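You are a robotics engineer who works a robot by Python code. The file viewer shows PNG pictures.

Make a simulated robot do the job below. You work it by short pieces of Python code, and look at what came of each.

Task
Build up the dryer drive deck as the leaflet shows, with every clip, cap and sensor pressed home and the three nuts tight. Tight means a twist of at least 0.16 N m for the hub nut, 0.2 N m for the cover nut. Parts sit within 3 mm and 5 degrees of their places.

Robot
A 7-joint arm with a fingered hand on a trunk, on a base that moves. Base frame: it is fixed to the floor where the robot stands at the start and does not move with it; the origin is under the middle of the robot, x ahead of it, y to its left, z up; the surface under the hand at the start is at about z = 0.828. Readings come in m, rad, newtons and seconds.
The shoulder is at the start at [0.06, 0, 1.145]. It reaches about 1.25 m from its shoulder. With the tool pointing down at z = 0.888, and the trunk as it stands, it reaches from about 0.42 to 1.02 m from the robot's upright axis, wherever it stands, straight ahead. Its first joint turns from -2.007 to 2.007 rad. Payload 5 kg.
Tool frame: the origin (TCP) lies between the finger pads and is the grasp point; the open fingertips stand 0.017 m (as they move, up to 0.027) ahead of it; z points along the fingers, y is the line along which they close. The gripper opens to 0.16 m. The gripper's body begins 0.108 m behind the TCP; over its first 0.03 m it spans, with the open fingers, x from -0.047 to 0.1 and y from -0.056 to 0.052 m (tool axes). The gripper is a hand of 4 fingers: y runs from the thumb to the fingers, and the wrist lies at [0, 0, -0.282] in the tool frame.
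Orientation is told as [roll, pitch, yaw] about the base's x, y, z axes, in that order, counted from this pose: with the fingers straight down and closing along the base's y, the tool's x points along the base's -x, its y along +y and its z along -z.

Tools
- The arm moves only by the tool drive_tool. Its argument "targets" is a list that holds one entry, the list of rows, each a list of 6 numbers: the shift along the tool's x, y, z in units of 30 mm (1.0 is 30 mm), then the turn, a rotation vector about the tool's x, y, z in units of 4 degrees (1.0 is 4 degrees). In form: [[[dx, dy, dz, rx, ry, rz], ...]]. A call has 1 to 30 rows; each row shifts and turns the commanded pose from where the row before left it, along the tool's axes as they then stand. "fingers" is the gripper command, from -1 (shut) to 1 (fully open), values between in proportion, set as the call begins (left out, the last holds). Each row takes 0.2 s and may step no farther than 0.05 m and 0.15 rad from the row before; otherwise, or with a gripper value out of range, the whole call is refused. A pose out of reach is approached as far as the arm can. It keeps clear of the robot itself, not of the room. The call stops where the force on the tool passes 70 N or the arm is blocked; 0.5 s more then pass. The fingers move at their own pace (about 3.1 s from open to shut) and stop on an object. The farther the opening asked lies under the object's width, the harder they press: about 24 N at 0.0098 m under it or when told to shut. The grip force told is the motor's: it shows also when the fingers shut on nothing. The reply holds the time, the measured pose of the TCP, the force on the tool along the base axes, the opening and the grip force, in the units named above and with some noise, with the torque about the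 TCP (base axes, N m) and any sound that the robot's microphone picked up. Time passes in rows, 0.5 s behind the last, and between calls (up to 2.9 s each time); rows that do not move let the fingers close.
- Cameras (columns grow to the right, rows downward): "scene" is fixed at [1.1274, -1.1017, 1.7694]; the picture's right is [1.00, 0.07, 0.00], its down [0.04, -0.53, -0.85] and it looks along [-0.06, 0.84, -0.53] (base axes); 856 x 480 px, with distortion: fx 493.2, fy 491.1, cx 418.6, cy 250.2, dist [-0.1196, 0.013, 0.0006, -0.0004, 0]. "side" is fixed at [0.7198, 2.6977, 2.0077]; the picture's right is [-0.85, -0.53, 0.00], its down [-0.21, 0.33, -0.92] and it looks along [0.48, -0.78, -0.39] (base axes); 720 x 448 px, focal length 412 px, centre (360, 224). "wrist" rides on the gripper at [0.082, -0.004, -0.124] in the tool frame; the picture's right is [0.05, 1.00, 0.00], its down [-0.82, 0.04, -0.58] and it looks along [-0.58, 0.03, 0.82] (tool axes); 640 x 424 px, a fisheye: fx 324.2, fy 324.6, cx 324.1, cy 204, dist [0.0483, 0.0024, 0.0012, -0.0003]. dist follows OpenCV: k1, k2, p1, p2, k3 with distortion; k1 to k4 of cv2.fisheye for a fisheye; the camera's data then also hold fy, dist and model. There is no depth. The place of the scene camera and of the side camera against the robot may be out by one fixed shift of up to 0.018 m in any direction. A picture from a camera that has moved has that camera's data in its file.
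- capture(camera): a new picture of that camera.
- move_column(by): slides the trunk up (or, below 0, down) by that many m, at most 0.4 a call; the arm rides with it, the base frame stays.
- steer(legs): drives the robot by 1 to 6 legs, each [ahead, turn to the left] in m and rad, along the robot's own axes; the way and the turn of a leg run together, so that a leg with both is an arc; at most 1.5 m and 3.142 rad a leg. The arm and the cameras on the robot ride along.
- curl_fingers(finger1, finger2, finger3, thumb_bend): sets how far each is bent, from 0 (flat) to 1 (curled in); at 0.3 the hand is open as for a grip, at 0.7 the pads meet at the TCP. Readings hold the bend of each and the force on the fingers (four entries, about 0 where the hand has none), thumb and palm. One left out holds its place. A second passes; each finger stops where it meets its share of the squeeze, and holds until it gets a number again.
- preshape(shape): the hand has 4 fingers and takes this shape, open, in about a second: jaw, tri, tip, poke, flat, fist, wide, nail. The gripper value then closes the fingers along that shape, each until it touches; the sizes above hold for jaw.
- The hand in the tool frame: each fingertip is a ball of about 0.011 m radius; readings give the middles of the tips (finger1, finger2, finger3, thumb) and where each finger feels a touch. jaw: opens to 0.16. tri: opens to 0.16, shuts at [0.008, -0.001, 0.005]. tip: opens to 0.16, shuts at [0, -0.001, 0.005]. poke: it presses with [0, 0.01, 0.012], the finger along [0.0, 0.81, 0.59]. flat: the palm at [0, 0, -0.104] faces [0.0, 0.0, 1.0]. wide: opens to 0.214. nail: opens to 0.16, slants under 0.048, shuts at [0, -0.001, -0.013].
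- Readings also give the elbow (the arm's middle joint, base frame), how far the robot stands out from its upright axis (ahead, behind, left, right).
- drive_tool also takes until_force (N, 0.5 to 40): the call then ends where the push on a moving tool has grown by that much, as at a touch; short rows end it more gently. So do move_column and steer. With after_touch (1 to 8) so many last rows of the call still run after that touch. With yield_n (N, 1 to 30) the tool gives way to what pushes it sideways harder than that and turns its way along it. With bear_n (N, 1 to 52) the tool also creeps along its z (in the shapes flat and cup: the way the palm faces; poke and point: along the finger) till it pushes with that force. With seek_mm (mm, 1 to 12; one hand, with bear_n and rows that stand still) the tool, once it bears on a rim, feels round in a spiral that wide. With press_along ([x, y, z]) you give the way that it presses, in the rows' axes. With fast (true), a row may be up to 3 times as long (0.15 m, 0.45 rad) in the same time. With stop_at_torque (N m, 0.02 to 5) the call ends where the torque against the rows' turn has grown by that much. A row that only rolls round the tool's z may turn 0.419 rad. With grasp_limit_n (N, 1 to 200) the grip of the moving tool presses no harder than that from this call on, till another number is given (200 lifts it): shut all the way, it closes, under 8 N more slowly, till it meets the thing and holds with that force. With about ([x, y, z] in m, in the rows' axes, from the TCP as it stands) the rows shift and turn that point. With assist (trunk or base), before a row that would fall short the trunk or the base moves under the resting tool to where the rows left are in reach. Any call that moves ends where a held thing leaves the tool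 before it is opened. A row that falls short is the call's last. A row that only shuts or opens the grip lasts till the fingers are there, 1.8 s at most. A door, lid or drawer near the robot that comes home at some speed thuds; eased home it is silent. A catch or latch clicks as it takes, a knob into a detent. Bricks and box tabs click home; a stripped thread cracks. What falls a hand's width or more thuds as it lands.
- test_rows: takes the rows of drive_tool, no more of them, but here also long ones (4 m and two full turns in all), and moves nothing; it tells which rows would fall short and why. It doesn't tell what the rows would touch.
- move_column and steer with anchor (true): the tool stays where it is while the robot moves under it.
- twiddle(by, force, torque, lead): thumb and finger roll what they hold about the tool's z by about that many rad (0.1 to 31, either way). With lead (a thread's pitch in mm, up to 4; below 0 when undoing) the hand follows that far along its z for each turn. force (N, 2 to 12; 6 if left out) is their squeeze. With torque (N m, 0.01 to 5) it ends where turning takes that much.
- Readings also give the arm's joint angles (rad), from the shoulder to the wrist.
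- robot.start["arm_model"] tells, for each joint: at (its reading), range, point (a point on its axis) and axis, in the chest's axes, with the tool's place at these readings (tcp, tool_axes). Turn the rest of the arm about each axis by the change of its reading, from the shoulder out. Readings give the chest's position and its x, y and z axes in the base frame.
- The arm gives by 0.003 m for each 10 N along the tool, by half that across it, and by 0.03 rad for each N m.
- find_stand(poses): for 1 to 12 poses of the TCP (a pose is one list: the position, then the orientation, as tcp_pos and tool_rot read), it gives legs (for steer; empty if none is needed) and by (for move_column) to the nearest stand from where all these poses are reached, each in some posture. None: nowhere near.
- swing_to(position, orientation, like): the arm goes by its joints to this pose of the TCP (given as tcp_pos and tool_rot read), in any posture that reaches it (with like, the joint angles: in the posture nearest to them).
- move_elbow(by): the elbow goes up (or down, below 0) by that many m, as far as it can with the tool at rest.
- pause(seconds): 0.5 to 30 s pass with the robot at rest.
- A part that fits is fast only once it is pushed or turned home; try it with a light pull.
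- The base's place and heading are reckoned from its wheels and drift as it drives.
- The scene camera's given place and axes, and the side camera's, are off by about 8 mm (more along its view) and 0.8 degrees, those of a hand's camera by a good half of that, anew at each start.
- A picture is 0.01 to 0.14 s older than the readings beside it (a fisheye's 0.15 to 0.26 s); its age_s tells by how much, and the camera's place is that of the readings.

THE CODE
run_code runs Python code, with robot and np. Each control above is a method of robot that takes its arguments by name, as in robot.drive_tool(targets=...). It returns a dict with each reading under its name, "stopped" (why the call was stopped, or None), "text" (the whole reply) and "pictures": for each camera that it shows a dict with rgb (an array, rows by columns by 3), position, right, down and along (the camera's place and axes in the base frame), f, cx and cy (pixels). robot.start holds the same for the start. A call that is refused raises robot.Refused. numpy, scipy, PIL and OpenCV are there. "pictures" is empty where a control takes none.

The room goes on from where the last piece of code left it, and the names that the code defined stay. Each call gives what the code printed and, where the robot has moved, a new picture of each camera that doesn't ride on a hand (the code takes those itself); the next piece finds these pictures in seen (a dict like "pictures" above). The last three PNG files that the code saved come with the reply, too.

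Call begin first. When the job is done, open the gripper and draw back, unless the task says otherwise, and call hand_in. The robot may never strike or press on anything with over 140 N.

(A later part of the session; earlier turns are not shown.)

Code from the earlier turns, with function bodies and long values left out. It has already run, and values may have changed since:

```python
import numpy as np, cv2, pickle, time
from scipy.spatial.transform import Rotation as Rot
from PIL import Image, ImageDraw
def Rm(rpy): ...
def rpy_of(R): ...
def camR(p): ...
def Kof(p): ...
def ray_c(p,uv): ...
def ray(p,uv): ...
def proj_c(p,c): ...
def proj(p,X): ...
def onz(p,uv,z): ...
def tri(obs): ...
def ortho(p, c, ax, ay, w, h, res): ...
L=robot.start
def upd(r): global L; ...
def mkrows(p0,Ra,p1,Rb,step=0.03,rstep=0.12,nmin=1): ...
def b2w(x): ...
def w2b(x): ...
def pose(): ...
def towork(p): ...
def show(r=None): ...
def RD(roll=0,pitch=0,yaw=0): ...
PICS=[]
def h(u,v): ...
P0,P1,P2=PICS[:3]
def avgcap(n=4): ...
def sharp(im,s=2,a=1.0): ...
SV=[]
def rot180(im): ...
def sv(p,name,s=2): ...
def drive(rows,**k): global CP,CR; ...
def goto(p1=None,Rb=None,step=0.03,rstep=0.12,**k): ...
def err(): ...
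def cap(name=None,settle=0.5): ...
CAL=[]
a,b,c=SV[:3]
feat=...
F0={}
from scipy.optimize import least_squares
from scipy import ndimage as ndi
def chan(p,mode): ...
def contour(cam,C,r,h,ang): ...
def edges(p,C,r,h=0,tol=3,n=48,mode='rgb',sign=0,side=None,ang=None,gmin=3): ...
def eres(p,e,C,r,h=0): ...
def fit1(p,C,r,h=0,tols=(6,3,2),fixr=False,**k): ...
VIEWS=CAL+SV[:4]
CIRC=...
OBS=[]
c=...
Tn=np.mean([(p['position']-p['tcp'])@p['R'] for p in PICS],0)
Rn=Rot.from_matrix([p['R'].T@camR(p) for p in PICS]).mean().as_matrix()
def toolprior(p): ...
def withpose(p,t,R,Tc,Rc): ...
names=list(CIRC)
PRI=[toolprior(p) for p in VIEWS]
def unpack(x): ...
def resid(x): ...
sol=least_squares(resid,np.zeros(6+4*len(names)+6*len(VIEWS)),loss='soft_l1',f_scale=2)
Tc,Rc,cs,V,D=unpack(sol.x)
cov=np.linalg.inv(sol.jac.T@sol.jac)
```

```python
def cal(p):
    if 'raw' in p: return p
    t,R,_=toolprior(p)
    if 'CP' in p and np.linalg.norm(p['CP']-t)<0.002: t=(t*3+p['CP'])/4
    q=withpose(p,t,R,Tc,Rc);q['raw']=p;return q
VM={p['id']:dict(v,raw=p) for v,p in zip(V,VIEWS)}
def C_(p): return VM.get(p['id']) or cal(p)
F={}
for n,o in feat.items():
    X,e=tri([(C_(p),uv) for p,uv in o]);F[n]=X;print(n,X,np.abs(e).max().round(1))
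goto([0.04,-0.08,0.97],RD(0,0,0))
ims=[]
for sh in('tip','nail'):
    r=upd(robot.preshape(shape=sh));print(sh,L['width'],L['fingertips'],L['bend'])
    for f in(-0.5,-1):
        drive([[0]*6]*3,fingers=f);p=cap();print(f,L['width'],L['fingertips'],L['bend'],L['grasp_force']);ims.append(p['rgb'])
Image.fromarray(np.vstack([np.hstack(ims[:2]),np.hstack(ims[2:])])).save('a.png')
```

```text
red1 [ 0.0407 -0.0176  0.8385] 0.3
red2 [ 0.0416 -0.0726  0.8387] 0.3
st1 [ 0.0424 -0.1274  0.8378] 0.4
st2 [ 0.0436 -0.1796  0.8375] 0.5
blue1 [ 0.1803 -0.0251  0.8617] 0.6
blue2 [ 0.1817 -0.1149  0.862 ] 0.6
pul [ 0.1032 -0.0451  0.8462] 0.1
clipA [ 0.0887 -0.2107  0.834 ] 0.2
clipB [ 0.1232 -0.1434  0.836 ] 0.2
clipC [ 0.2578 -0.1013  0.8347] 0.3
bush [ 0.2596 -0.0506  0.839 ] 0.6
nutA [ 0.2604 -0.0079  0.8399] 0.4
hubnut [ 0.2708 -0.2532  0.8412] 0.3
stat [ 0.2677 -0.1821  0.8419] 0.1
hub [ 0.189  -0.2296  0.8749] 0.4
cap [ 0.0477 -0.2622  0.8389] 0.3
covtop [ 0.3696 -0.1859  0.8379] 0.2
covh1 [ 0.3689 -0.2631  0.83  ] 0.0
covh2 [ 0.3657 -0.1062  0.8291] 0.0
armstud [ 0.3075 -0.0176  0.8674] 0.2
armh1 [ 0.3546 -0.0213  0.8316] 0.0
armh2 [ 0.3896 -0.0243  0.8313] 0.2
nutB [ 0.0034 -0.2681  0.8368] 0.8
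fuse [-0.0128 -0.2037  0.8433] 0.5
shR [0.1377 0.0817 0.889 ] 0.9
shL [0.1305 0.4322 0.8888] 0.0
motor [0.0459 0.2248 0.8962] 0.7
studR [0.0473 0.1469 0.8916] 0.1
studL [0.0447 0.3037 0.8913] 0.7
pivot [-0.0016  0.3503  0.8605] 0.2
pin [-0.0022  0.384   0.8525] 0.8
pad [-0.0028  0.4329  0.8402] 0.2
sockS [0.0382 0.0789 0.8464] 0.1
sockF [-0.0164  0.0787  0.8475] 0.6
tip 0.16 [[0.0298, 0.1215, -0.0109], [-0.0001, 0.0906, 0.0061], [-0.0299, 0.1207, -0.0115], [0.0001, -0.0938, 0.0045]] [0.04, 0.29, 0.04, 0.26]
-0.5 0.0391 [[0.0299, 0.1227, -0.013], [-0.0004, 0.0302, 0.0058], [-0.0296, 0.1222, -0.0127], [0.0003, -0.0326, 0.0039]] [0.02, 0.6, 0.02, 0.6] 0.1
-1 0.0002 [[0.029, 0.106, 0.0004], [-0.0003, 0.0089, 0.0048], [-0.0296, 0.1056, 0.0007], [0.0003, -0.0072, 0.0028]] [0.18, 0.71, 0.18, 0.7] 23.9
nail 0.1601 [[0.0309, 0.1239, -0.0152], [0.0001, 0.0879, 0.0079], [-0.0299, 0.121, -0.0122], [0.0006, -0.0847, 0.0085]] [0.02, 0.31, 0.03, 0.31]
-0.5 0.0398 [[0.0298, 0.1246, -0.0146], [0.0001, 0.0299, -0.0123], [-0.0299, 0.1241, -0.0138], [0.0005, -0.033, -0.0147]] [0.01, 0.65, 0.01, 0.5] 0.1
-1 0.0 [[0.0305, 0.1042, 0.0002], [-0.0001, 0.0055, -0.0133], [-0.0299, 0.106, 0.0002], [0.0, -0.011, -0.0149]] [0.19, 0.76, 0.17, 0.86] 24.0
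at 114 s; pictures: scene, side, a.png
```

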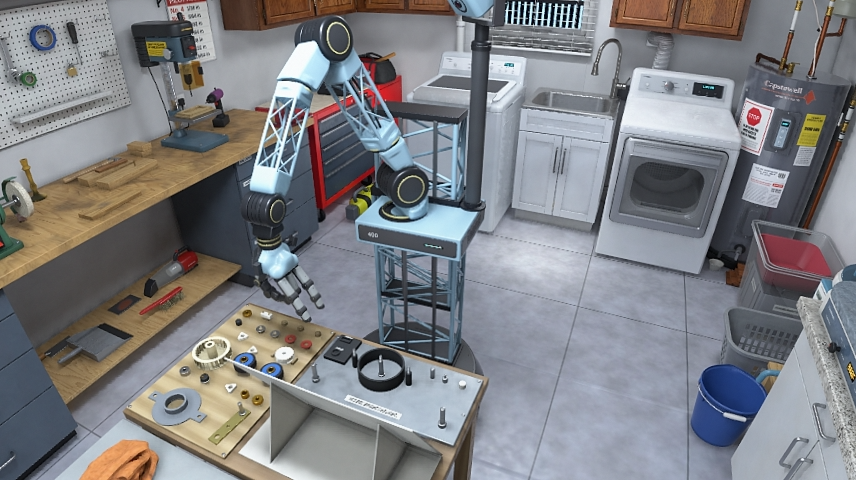

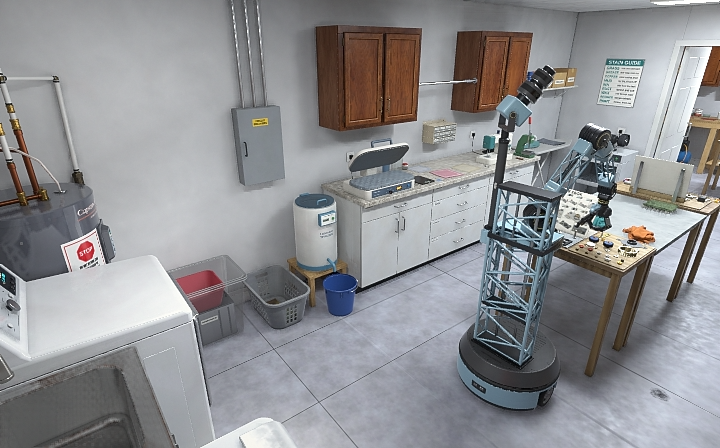

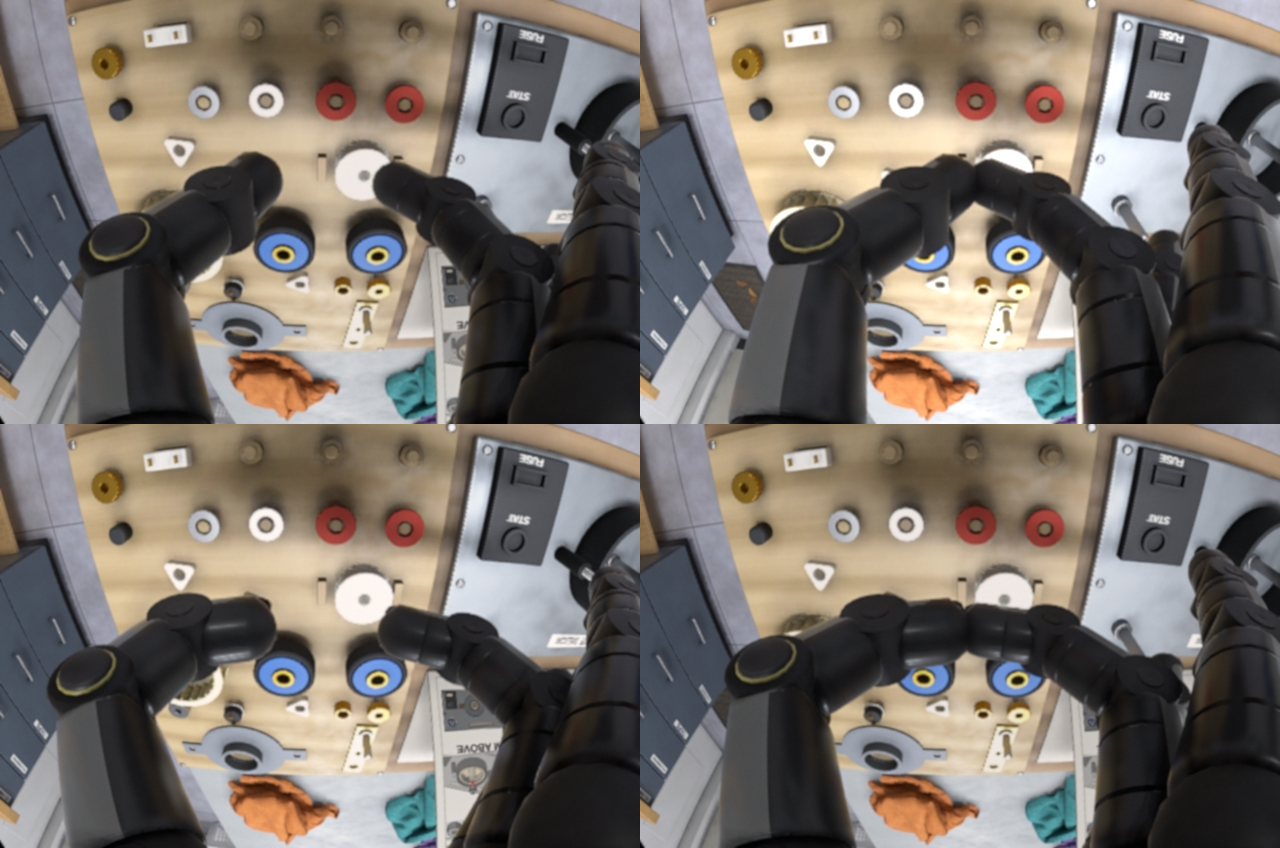

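```python
def view(p,C,size=0.08,npx=480,circ=(),pts=(),sh=0.8,gam=1.0,up=None):
    C=np.array(C,float);d=C-p['position'];D=np.linalg.norm(d);d/=D
    upv=np.array([0,0,1.]) if up is None else np.array(up,float)
    rt=np.cross(d,upv);rt/=np.linalg.norm(rt);dn=np.cross(d,rt)
    res=size/npx
    im=ortho(p,C,rt,dn,size+res/2,size+res/2,res)
    im=sharp(im,1.2*D/324/res,sh)
    if gam!=1: im=(255*(im/255.)**gam).astype(np.uint8)
    im=np.ascontiguousarray(im)
    def pj(X):
        v=np.array(X,float).reshape(-1,3)-p['position'];s=D/(v@d)
        return np.c_[(v@rt)*s,(v@dn)*s]/res+npx/2
    for c in circ:
        a=np.linspace(0,2*np.pi,41);uv=pj(np.array(c[:3])+c[3]*np.c_[np.cos(a),np.sin(a),0*a])
        for u in uv: cv2.circle(im,tuple(np.round(u).astype(int)),1,(0,255,0),-1)
    for c in pts:
        u=pj(c)[0];cv2.drawMarker(im,tuple(np.round(u).astype(int)),(255,0,255),cv2.MARKER_CROSS,8,1)
    return im
def grid(ims,n,name):
    ims=list(ims)
    while len(ims)%n: ims.append(ims[0]*0)
    Image.fromarray(np.vstack([np.hstack(ims[i:i+n]) for i in range(0,len(ims),n)])).save(name)
upd(robot.preshape(shape='wide'))
LOW=[]
goto([0.04,-0.15,0.95],RD(0,-20,0))
for y in(-0.22,-0.1):
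    goto([0.03,y,0.895],RD(0,-30,0));p=cal(avgcap());LOW.append(p);print(*err(),L['joint angles'])
goto([0.02,-0.1,0.95],RD(0,-20,0))
grid([view(LOW[0],F[n]-[0,0,0.005],0.06) for n in('nutB','fuse','cap','st2','clipA','st1')],3,'a.png')
grid([view(LOW[1],F[n]-[0,0,0.005],s) for n,s in(('red2',.06),('st1',.06),('clipB',.06),('pul',.09),('blue2',.09),('hub',.13))],3,'b.png')
```

```text
[ 1.1462 -0.4239 -1.2   ] [-0.0989  0.3209 -0.2357] [1.196, 0.534, 0.541, 2.393, -0.428, -0.143, -1.836]
[ 1.1366 -1.7509 -0.7   ] [-0.099   0.3782 -0.1784] [0.787, 0.443, 0.36, 2.529, -0.183, -0.29, -1.806]
at 121 s; pictures: scene, side, a.png, b.png
```

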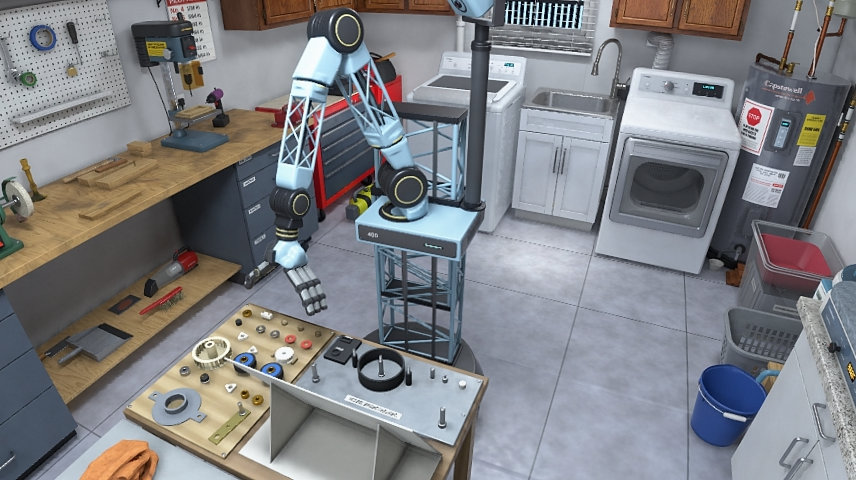

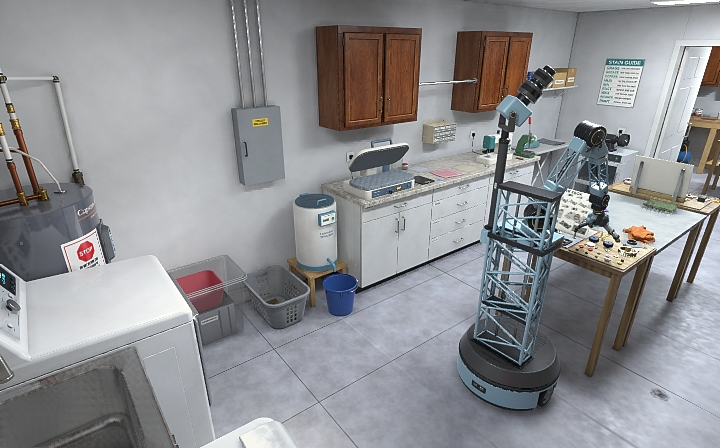

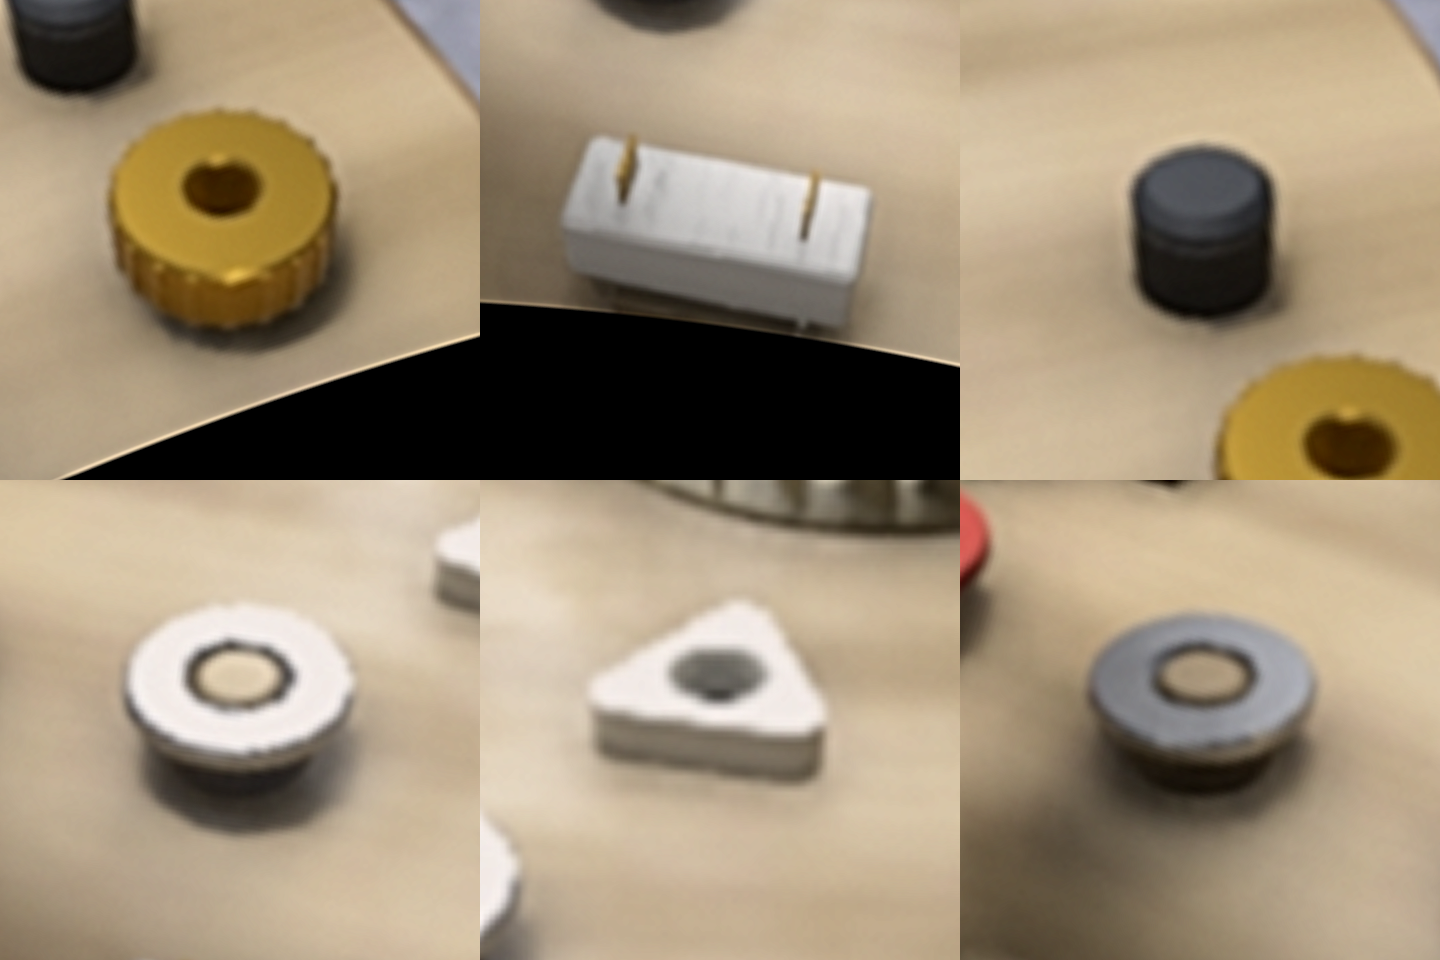

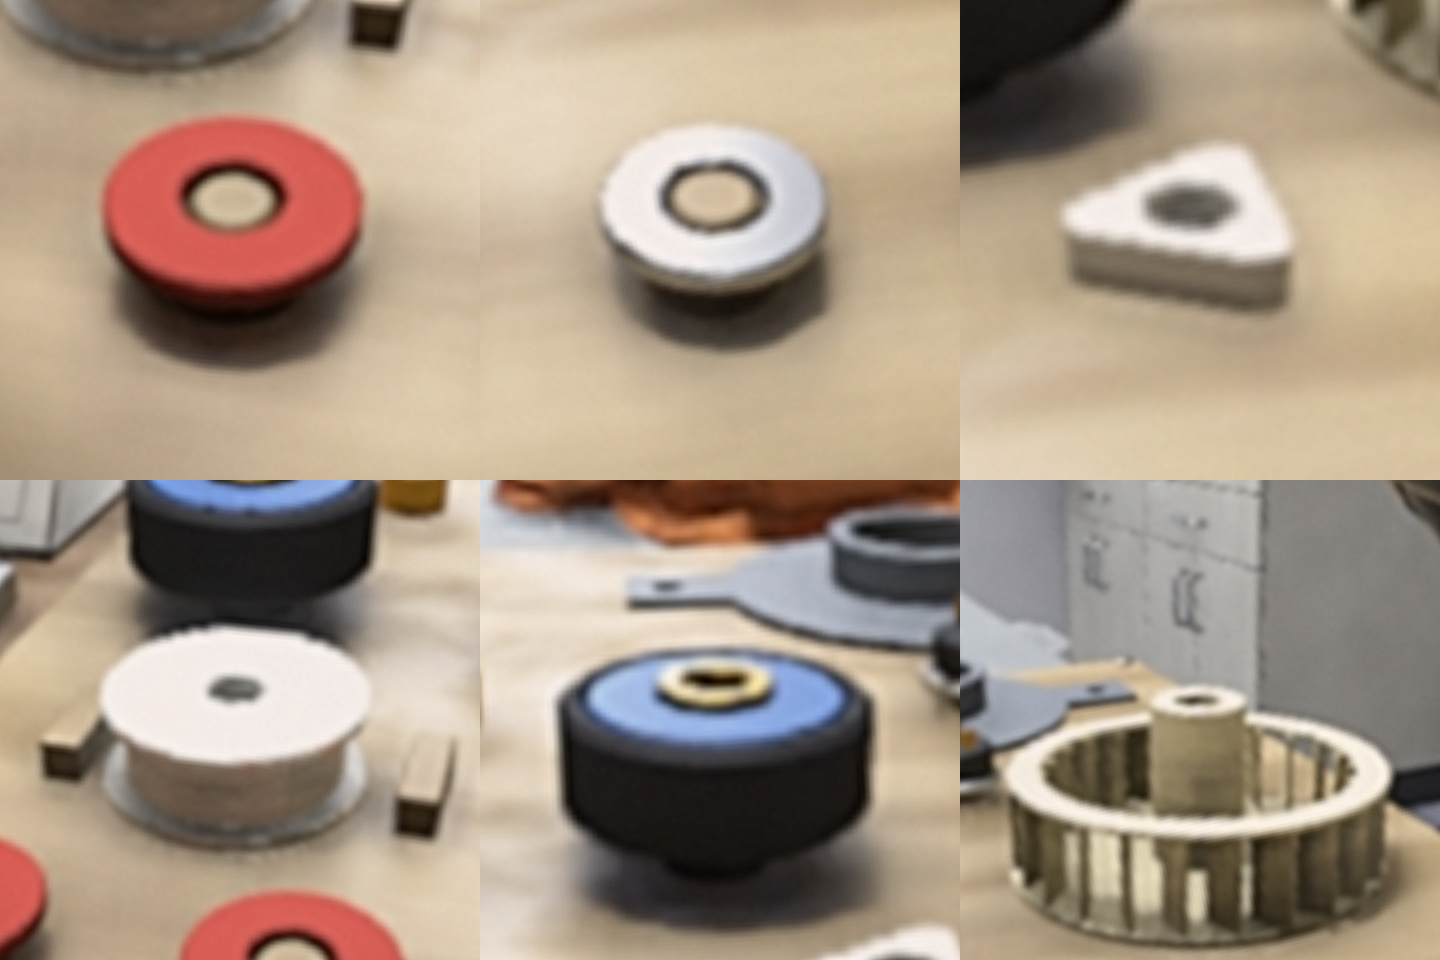

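```python
DK=[]
for pos,rpy in[([0.02,0.08,0.93],(0,-15,0)),([0.10,0.08,0.935],(0,-35,0)),([0.08,0.225,0.945],(0,-25,0)),([0.03,0.38,0.93],(0,-25,0)),([0.11,0.43,0.935],(0,-35,0))]:
    goto(pos,RD(*rpy));p=cal(avgcap());DK.append(p);print(*err(),L['joint angles'])
goto([0.05,0.4,0.97],RD(0,0,0))
grid([view(DK[0],F['sockS'],.07),view(DK[0],F['sockF'],.07),view(DK[1],F['shR']-[0,0,.028],.08),view(DK[2],F['motor']-[0,0,.02],.07),view(DK[2],F['studR']-[0,0,.02],.07),view(DK[2],F['studL']-[0,0,.02],.07)],3,'a.png')
grid([view(DK[3],F['pivot']-[0,0,.012],.06),view(DK[3],F['pin']-[0,0,.01],.06),view(DK[3],F['pad'],.06),view(DK[4],F['shL']-[0,0,.028],.08)],2,'b.png')
```

```text
[1.1769 0.0417 0.7   ] [ 0.0552 -0.2407 -0.0492] [0.059, 0.297, 0.093, 2.449, -0.382, 0.143, -1.1]
[ 2.1117 -1.2855  0.5   ] [ 0.0937 -0.0652 -0.1129] [-0.414, 0.403, -0.428, 2.471, -0.267, -0.321, -1.148]
[ 1.3483 -0.9283  0.9   ] [ 0.0521  0.1909 -0.04  ] [-0.745, 0.396, -0.457, 2.328, -0.072, 0.054, -1.073]
[ 0.8754 -0.7692 -0.7   ] [-0.0518  0.191  -0.1455] [-1.208, 0.527, -0.628, 2.227, 0.017, 0.152, -0.819]
[-0.0843  0.6228  0.9   ] [ 0.1408 -0.0076  0.2064] [-1.292, 0.689, -0.74, 2.082, 0.017, 0.077, -0.742]
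at 133 s; pictures: scene, side, a.png, b.png
```

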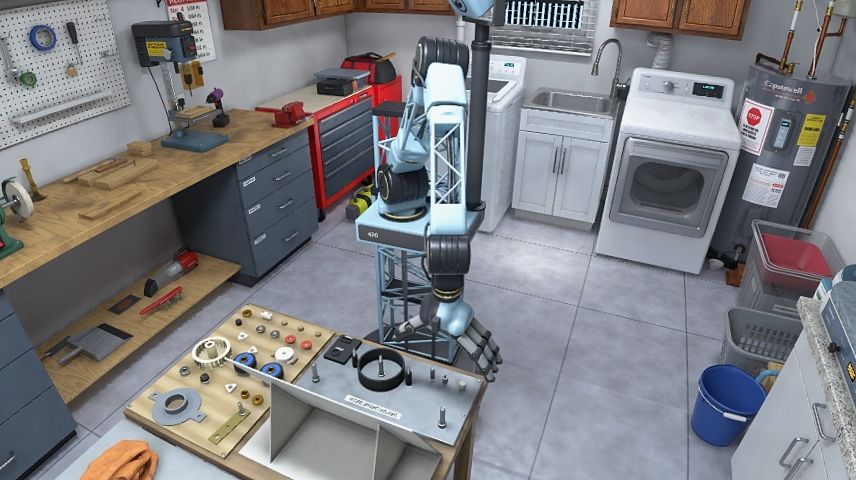

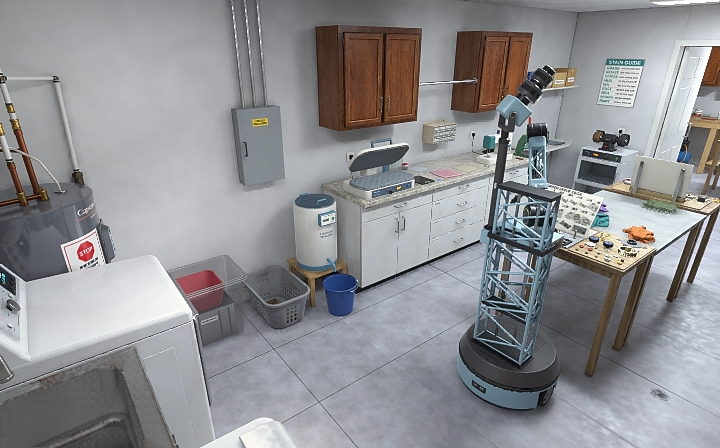

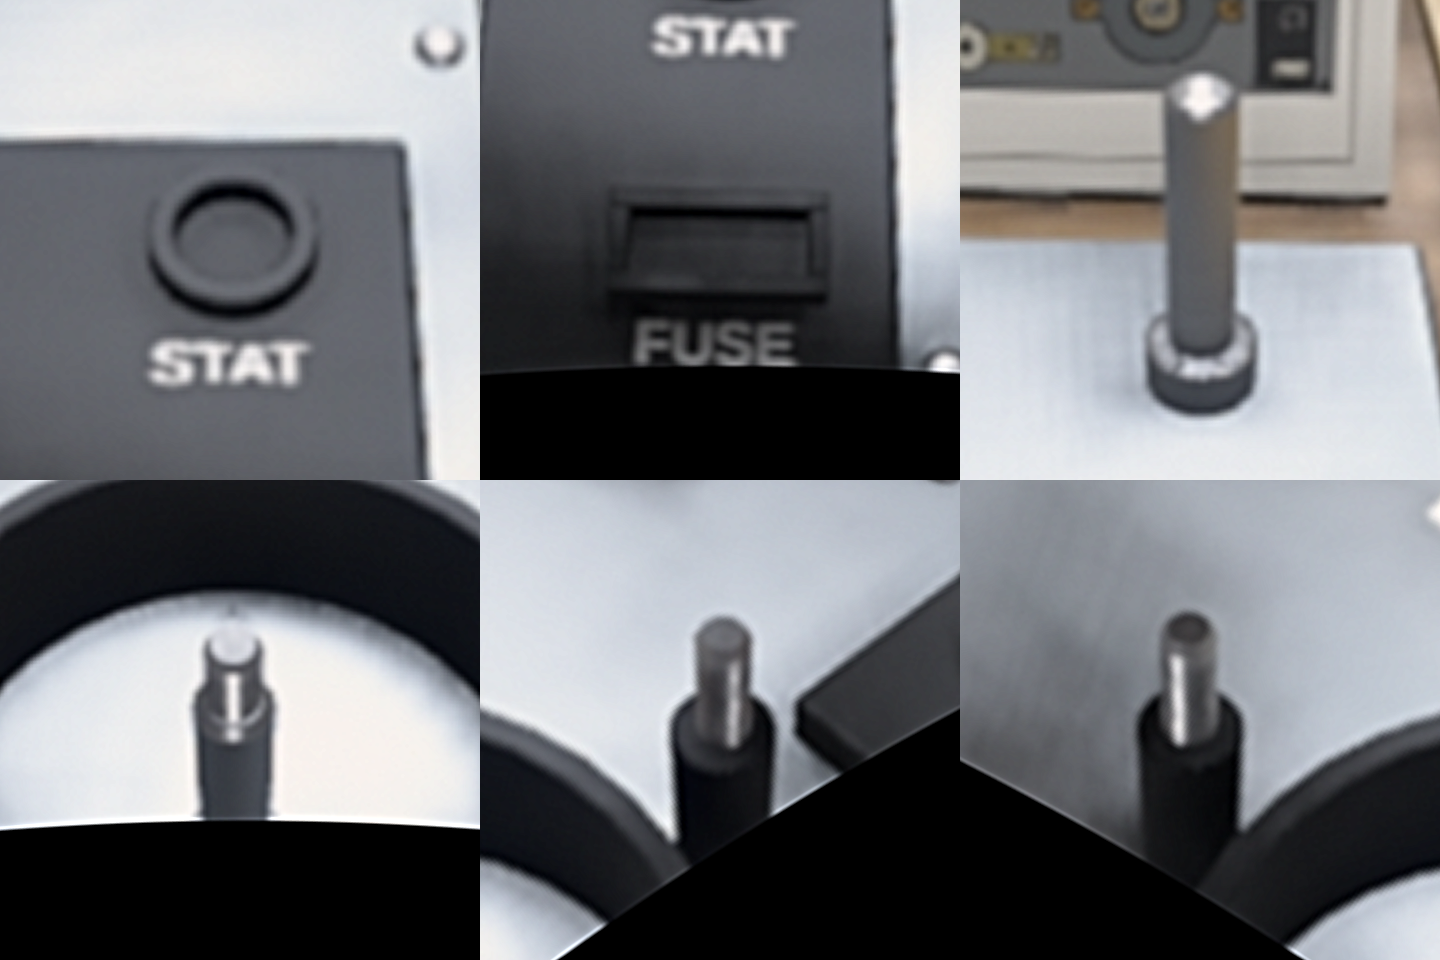

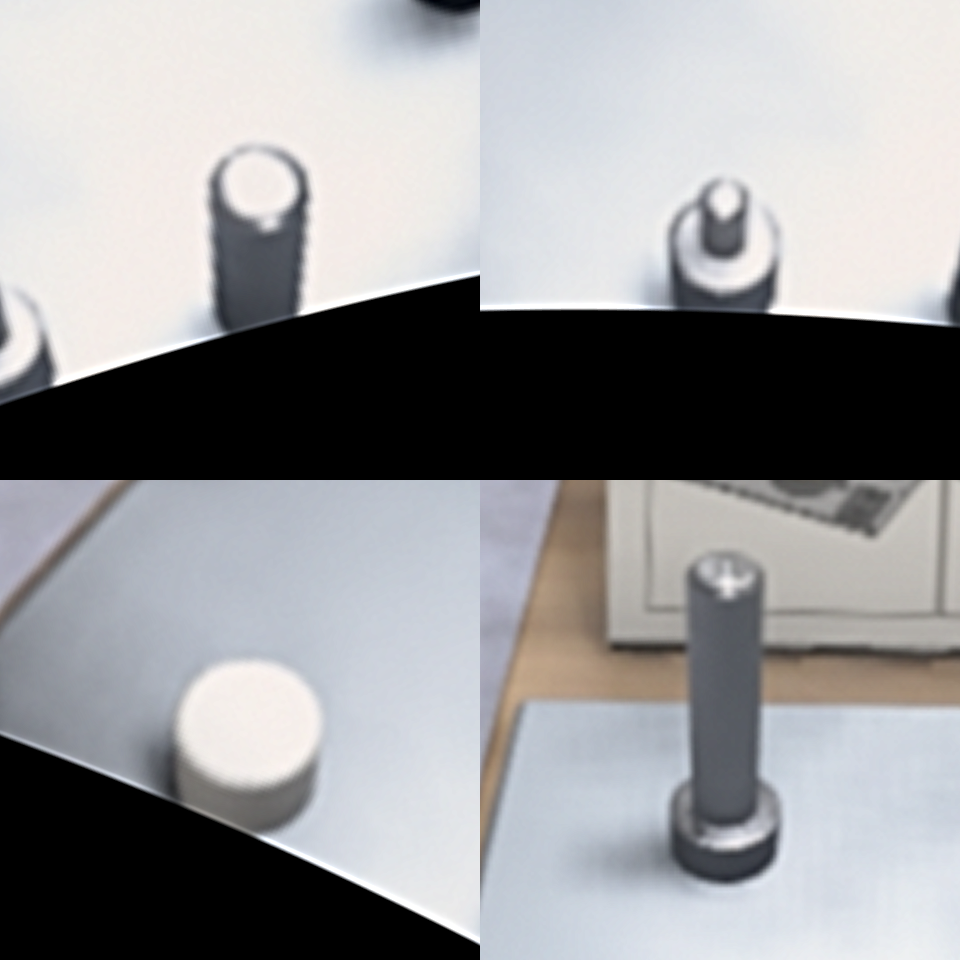

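```python
DV=[]
for pos,rpy in[([0.03,0.40,0.95],(0,0,0)),([0.06,0.38,0.95],(0,0,70)),([0.05,0.25,0.95],(0,0,80)),([0.06,0.08,0.95],(0,0,80)),([0.04,0.08,0.95],(0,0,0)),([0.06,0.225,0.95],(0,0,0)),([0.06,0.08,0.95],(0,0,-80)),([0.05,0.22,0.95],(0,0,-80)),([0.06,0.39,0.95],(0,0,-80)),([0.1,0.43,0.95],(0,0,0)),([0.1,0.08,0.95],(0,0,0))]:
    goto(pos,RD(*rpy));p=cal(avgcap(2));DV.append(p);print(p['id'],*err(),L['joint angles'])
grid([p['rgb'] for p in DV],3,'a.png')
```

```text
39 [1.4409 1.1931 1.9   ] [ 0.1718 -0.0576 -0.1786] [-0.799, 0.518, -0.291, 1.95, 0.223, 0.702, -1.126]
40 [ 0.4063 -0.2319  0.5   ] [-0.2063 -0.2294 -0.3349] [-0.51, 0.524, 0.003, 1.916, -0.01, 0.702, -2.196]
41 [-1.2933 -1.0356 -0.2   ] [ 0.0101  0.0564 -0.2511] [-0.29, 0.422, 0.038, 2.103, -0.028, 0.616, -2.545]
42 [ 0.03   -0.5599  0.7   ] [-0.0564  0.0101 -0.3084] [0.014, 0.38, 0.019, 2.175, -0.014, 0.585, -2.875]
43 [ 1.0874 -0.7237  0.7   ] [ 0.1145 -0.1147 -0.064 ] [-0.291, 0.372, -0.325, 2.222, 0.216, 0.576, -1.695]
44 [ 2.0459  2.6012 -1.9   ] [-0.0001 -0.1719 -0.0641] [-0.522, 0.445, -0.293, 2.096, 0.216, 0.627, -1.417]
45 [ 1.0727 -0.5071 -1.    ] [-0.1103 -0.3682 -0.231 ] [-0.565, 0.468, -0.665, 2.175, 0.485, 0.641, -0.543]
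46 [ 1.8404 -0.7035 -1.    ] [ 0.1156 -0.3288 -0.1744] [-0.808, 0.49, -0.646, 2.129, 0.48, 0.66, -0.267]
47 [ 2.4587 -2.2828  0.4   ] [ 0.0395 -0.2258 -0.1742] [-1.002, 0.616, -0.623, 1.904, 0.499, 0.777, 0.0]
48 [ 2.0038 -0.7084  0.8   ] [-0.0575 -0.401  -0.0643] [-0.744, 0.63, -0.276, 1.744, 0.222, 0.796, -1.134]
49 [ 2.3337 -1.3127 -1.1   ] [-0.0573  0.0001 -0.1787] [-0.246, 0.461, -0.297, 2.066, 0.216, 0.644, -1.693]
at 160 s; pictures: scene, side, a.png
```

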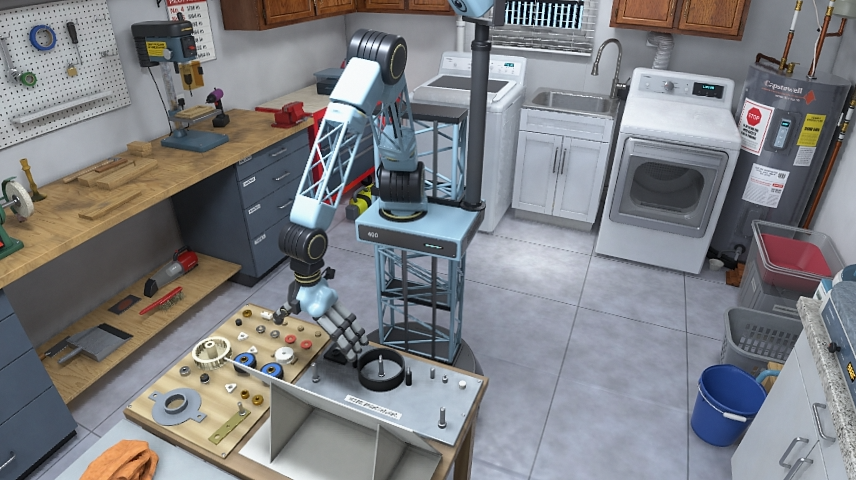

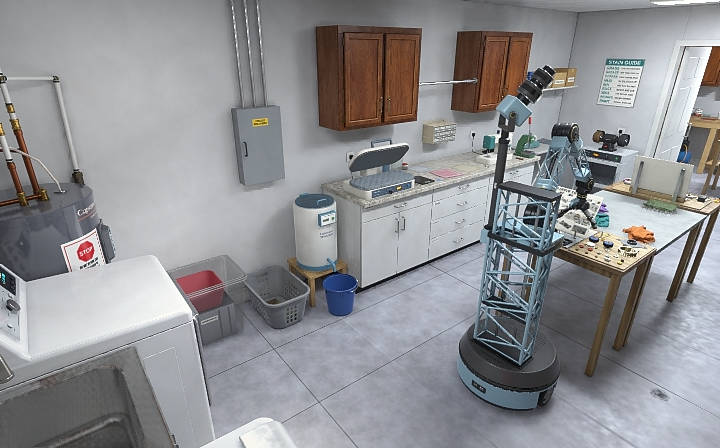

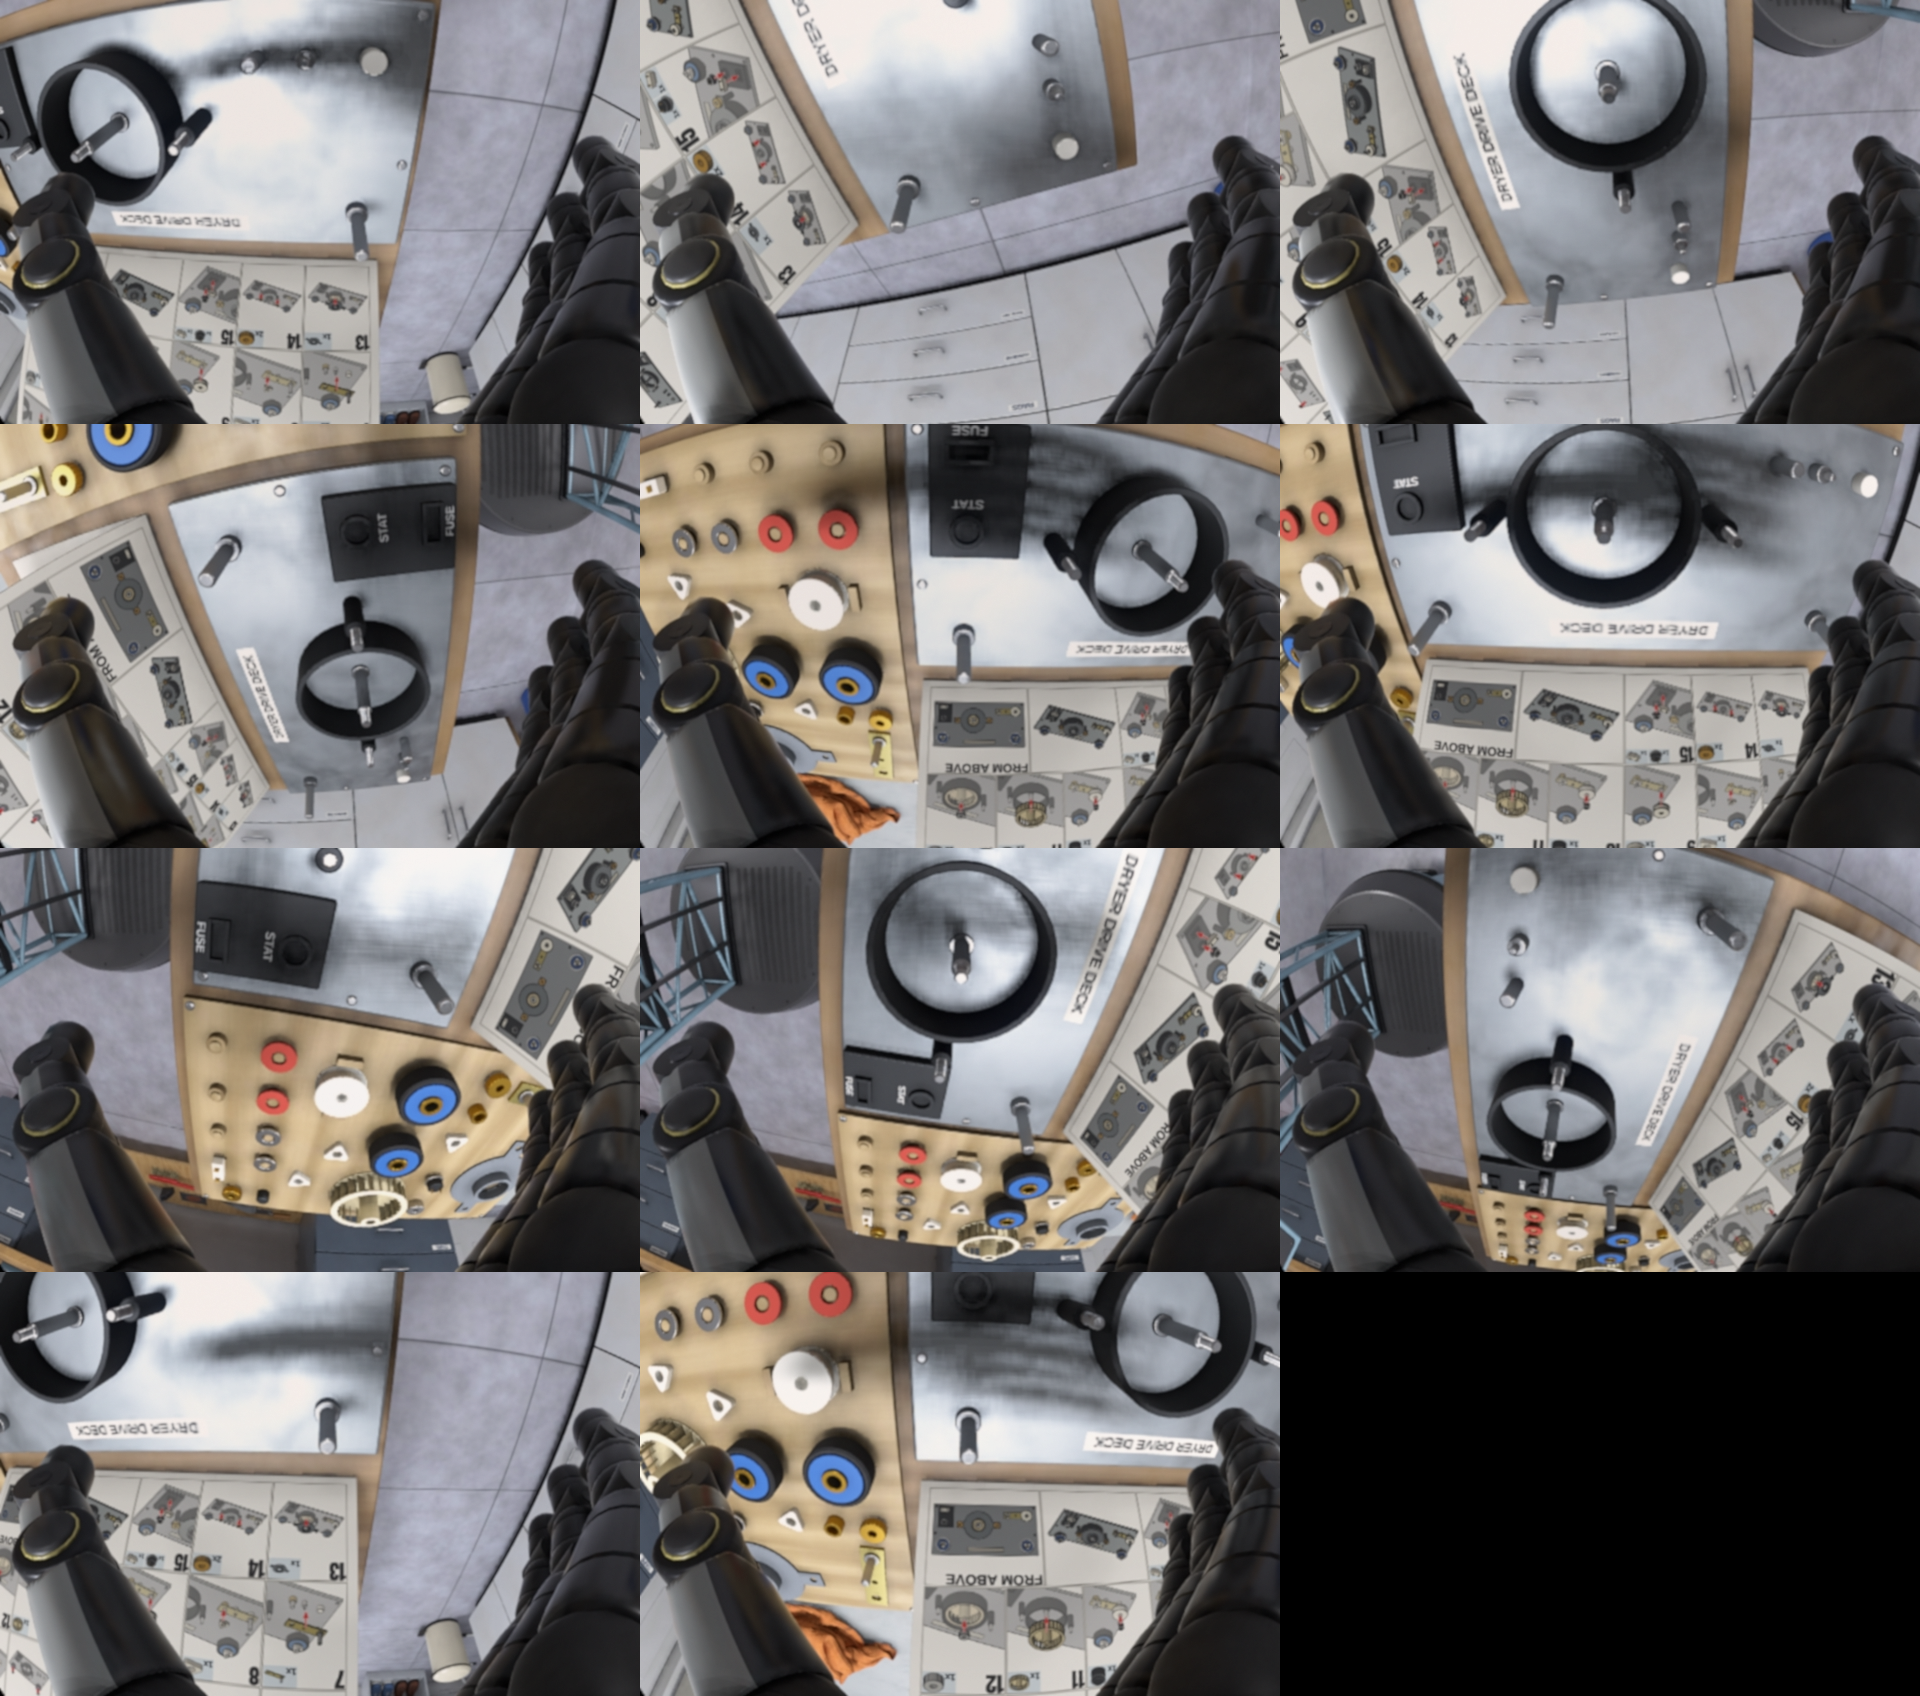

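```python
def search(p,uv,t,no,tol,mode,sign,gmin):
    s=np.arange(-tol-1,tol+1.01,0.25);g=chan(p,mode);prof=0
    for w in(-1,0,1):
        S=(uv[:,None]+s[None,:,None]*no[:,None]+w*0.7*t[:,None])
        prof=prof+np.stack([ndi.map_coordinates(g[...,c],[S[...,1],S[...,0]],order=1,mode='nearest') for c in range(g.shape[2])],-1)/3
    d=ndi.gaussian_filter1d(prof,2.5,axis=1,order=1,mode='nearest')*4
    m=np.linalg.norm(d,axis=2) if sign==0 else sign*d.mean(2)
    i=m[:,4:-4].argmax(1)+4;k=np.arange(len(uv))
    a,b,c=m[k,i-1],m[k,i],m[k,i+1]
    off=s[i]+0.25*np.clip(0.5*(a-c)/(a-2*b+c-1e-9),-1,1)
    pts=uv+off[:,None]*no
    ok=(b>gmin)&(b>=a)&(b>=c)&(pts[:,0]>3)&(pts[:,0]<636)&(pts[:,1]>3)&(pts[:,1]<420)
    return pts,ok,b
def cylP(cam,x,zs,sd):
    d=np.array(x[:2])-cam[:2];D=np.linalg.norm(d);d=d/D;q=np.array([-d[1],d[0]]);s=min(x[2]/D,0.99)
    n=sd[:,None]*q*np.sqrt(1-s*s)-s*d
    return np.c_[np.array(x[:2])+x[2]*n,zs],np.c_[n,0*zs]
def cyledges(p,x,z0,z1,tol=3,n=12,mode='gray',sign=1,gmin=8):
    zs=np.tile(np.linspace(z0,z1,n),2);sd=np.repeat([-1.,1],n)
    P,nn=cylP(p['position'],x,zs,sd);uv=proj(p,P);t=proj(p,P+[0,0,1e-4])-uv;t/=np.linalg.norm(t,axis=1)[:,None]
    no=np.c_[t[:,1],-t[:,0]];no*=np.sign((no*(proj(p,P+1e-4*nn)-uv)).sum(1))[:,None]
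    pts,ok,g=search(p,uv,t,no,tol,mode,sign,gmin);ok=ok[:n]&ok[n:];ok=np.r_[ok,ok]
    return dict(pts=pts[ok],no=no[ok],zs=zs[ok],sd=sd[ok])
def cylres(p,e,x): return ((proj(p,cylP(p['position'],x,e['zs'],e['sd'])[0])-e['pts'])*e['no']).sum(1)
# map features: type, params, options
MAP=dict(shR=['cyl',[0.1377,0.0817,0.0058],(0.843,0.884)],shL=['cyl',[0.1305,0.4322,0.0058],(0.843,0.884)],
 motor=['cyl',[0.0459,0.2248,0.0058],(0.842,0.872)],postR=['cyl',[0.0473,0.1469,0.0075],(0.832,0.864)],postL=['cyl',[0.0447,0.3037,0.0075],(0.832,0.864)],
 pivot=['cyl',[-0.0016,0.3503,0.0058],(0.832,0.856)],
 ringo=['circ',[0.046,0.225,0.868,0.058],dict(mode='gray',sign=1,side='far',gmin=10)],
 ringi=['circ',[0.046,0.225,0.828,0.054],dict(mode='gray',sign=-1,side='far',gmin=10)],
 ringn=['circ',[0.046,0.225,0.868,0.054],dict(mode='gray',sign=-1,side='near',gmin=10)],
 pad=['circ',[-0.0028,0.4329,0.8402,0.009],dict(mode='gray',sign=-1,side='far',gmin=6,n=24)])
for n in('red1','red2','blue1','blue2'):
    MAP[n]=['circ',list(cs[n]),dict(mode=CIRC[n][5],sign=-1,h=CIRC[n][4],gmin=6)]
def overlay(p,keys=None,s=2,extra=()):
    im=cv2.resize(p['rgb'],None,fx=s,fy=s,interpolation=cv2.INTER_CUBIC)
    for n,(ty,x,o) in list(MAP.items())+list(extra):
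        if keys and n not in keys: continue
        if ty=='cyl': P=cylP(p['position'],x,np.tile(np.linspace(*o[:2],12),2),np.repeat([-1.,1],12))[0]
        else: P=contour(p['position'],x,x[3],o.get('h',0),np.arange(48)*np.pi/24)[0]
        for u in proj(p,P): cv2.circle(im,tuple(np.round((u+.5)*s-.5).astype(int)),1,(0,255,0),-1)
    return im
Image.fromarray(overlay(DV[5])).save('a.png');Image.fromarray(overlay(DV[3])).save('b.png')
```

```text
at 160 s; pictures: a.png, b.png
```

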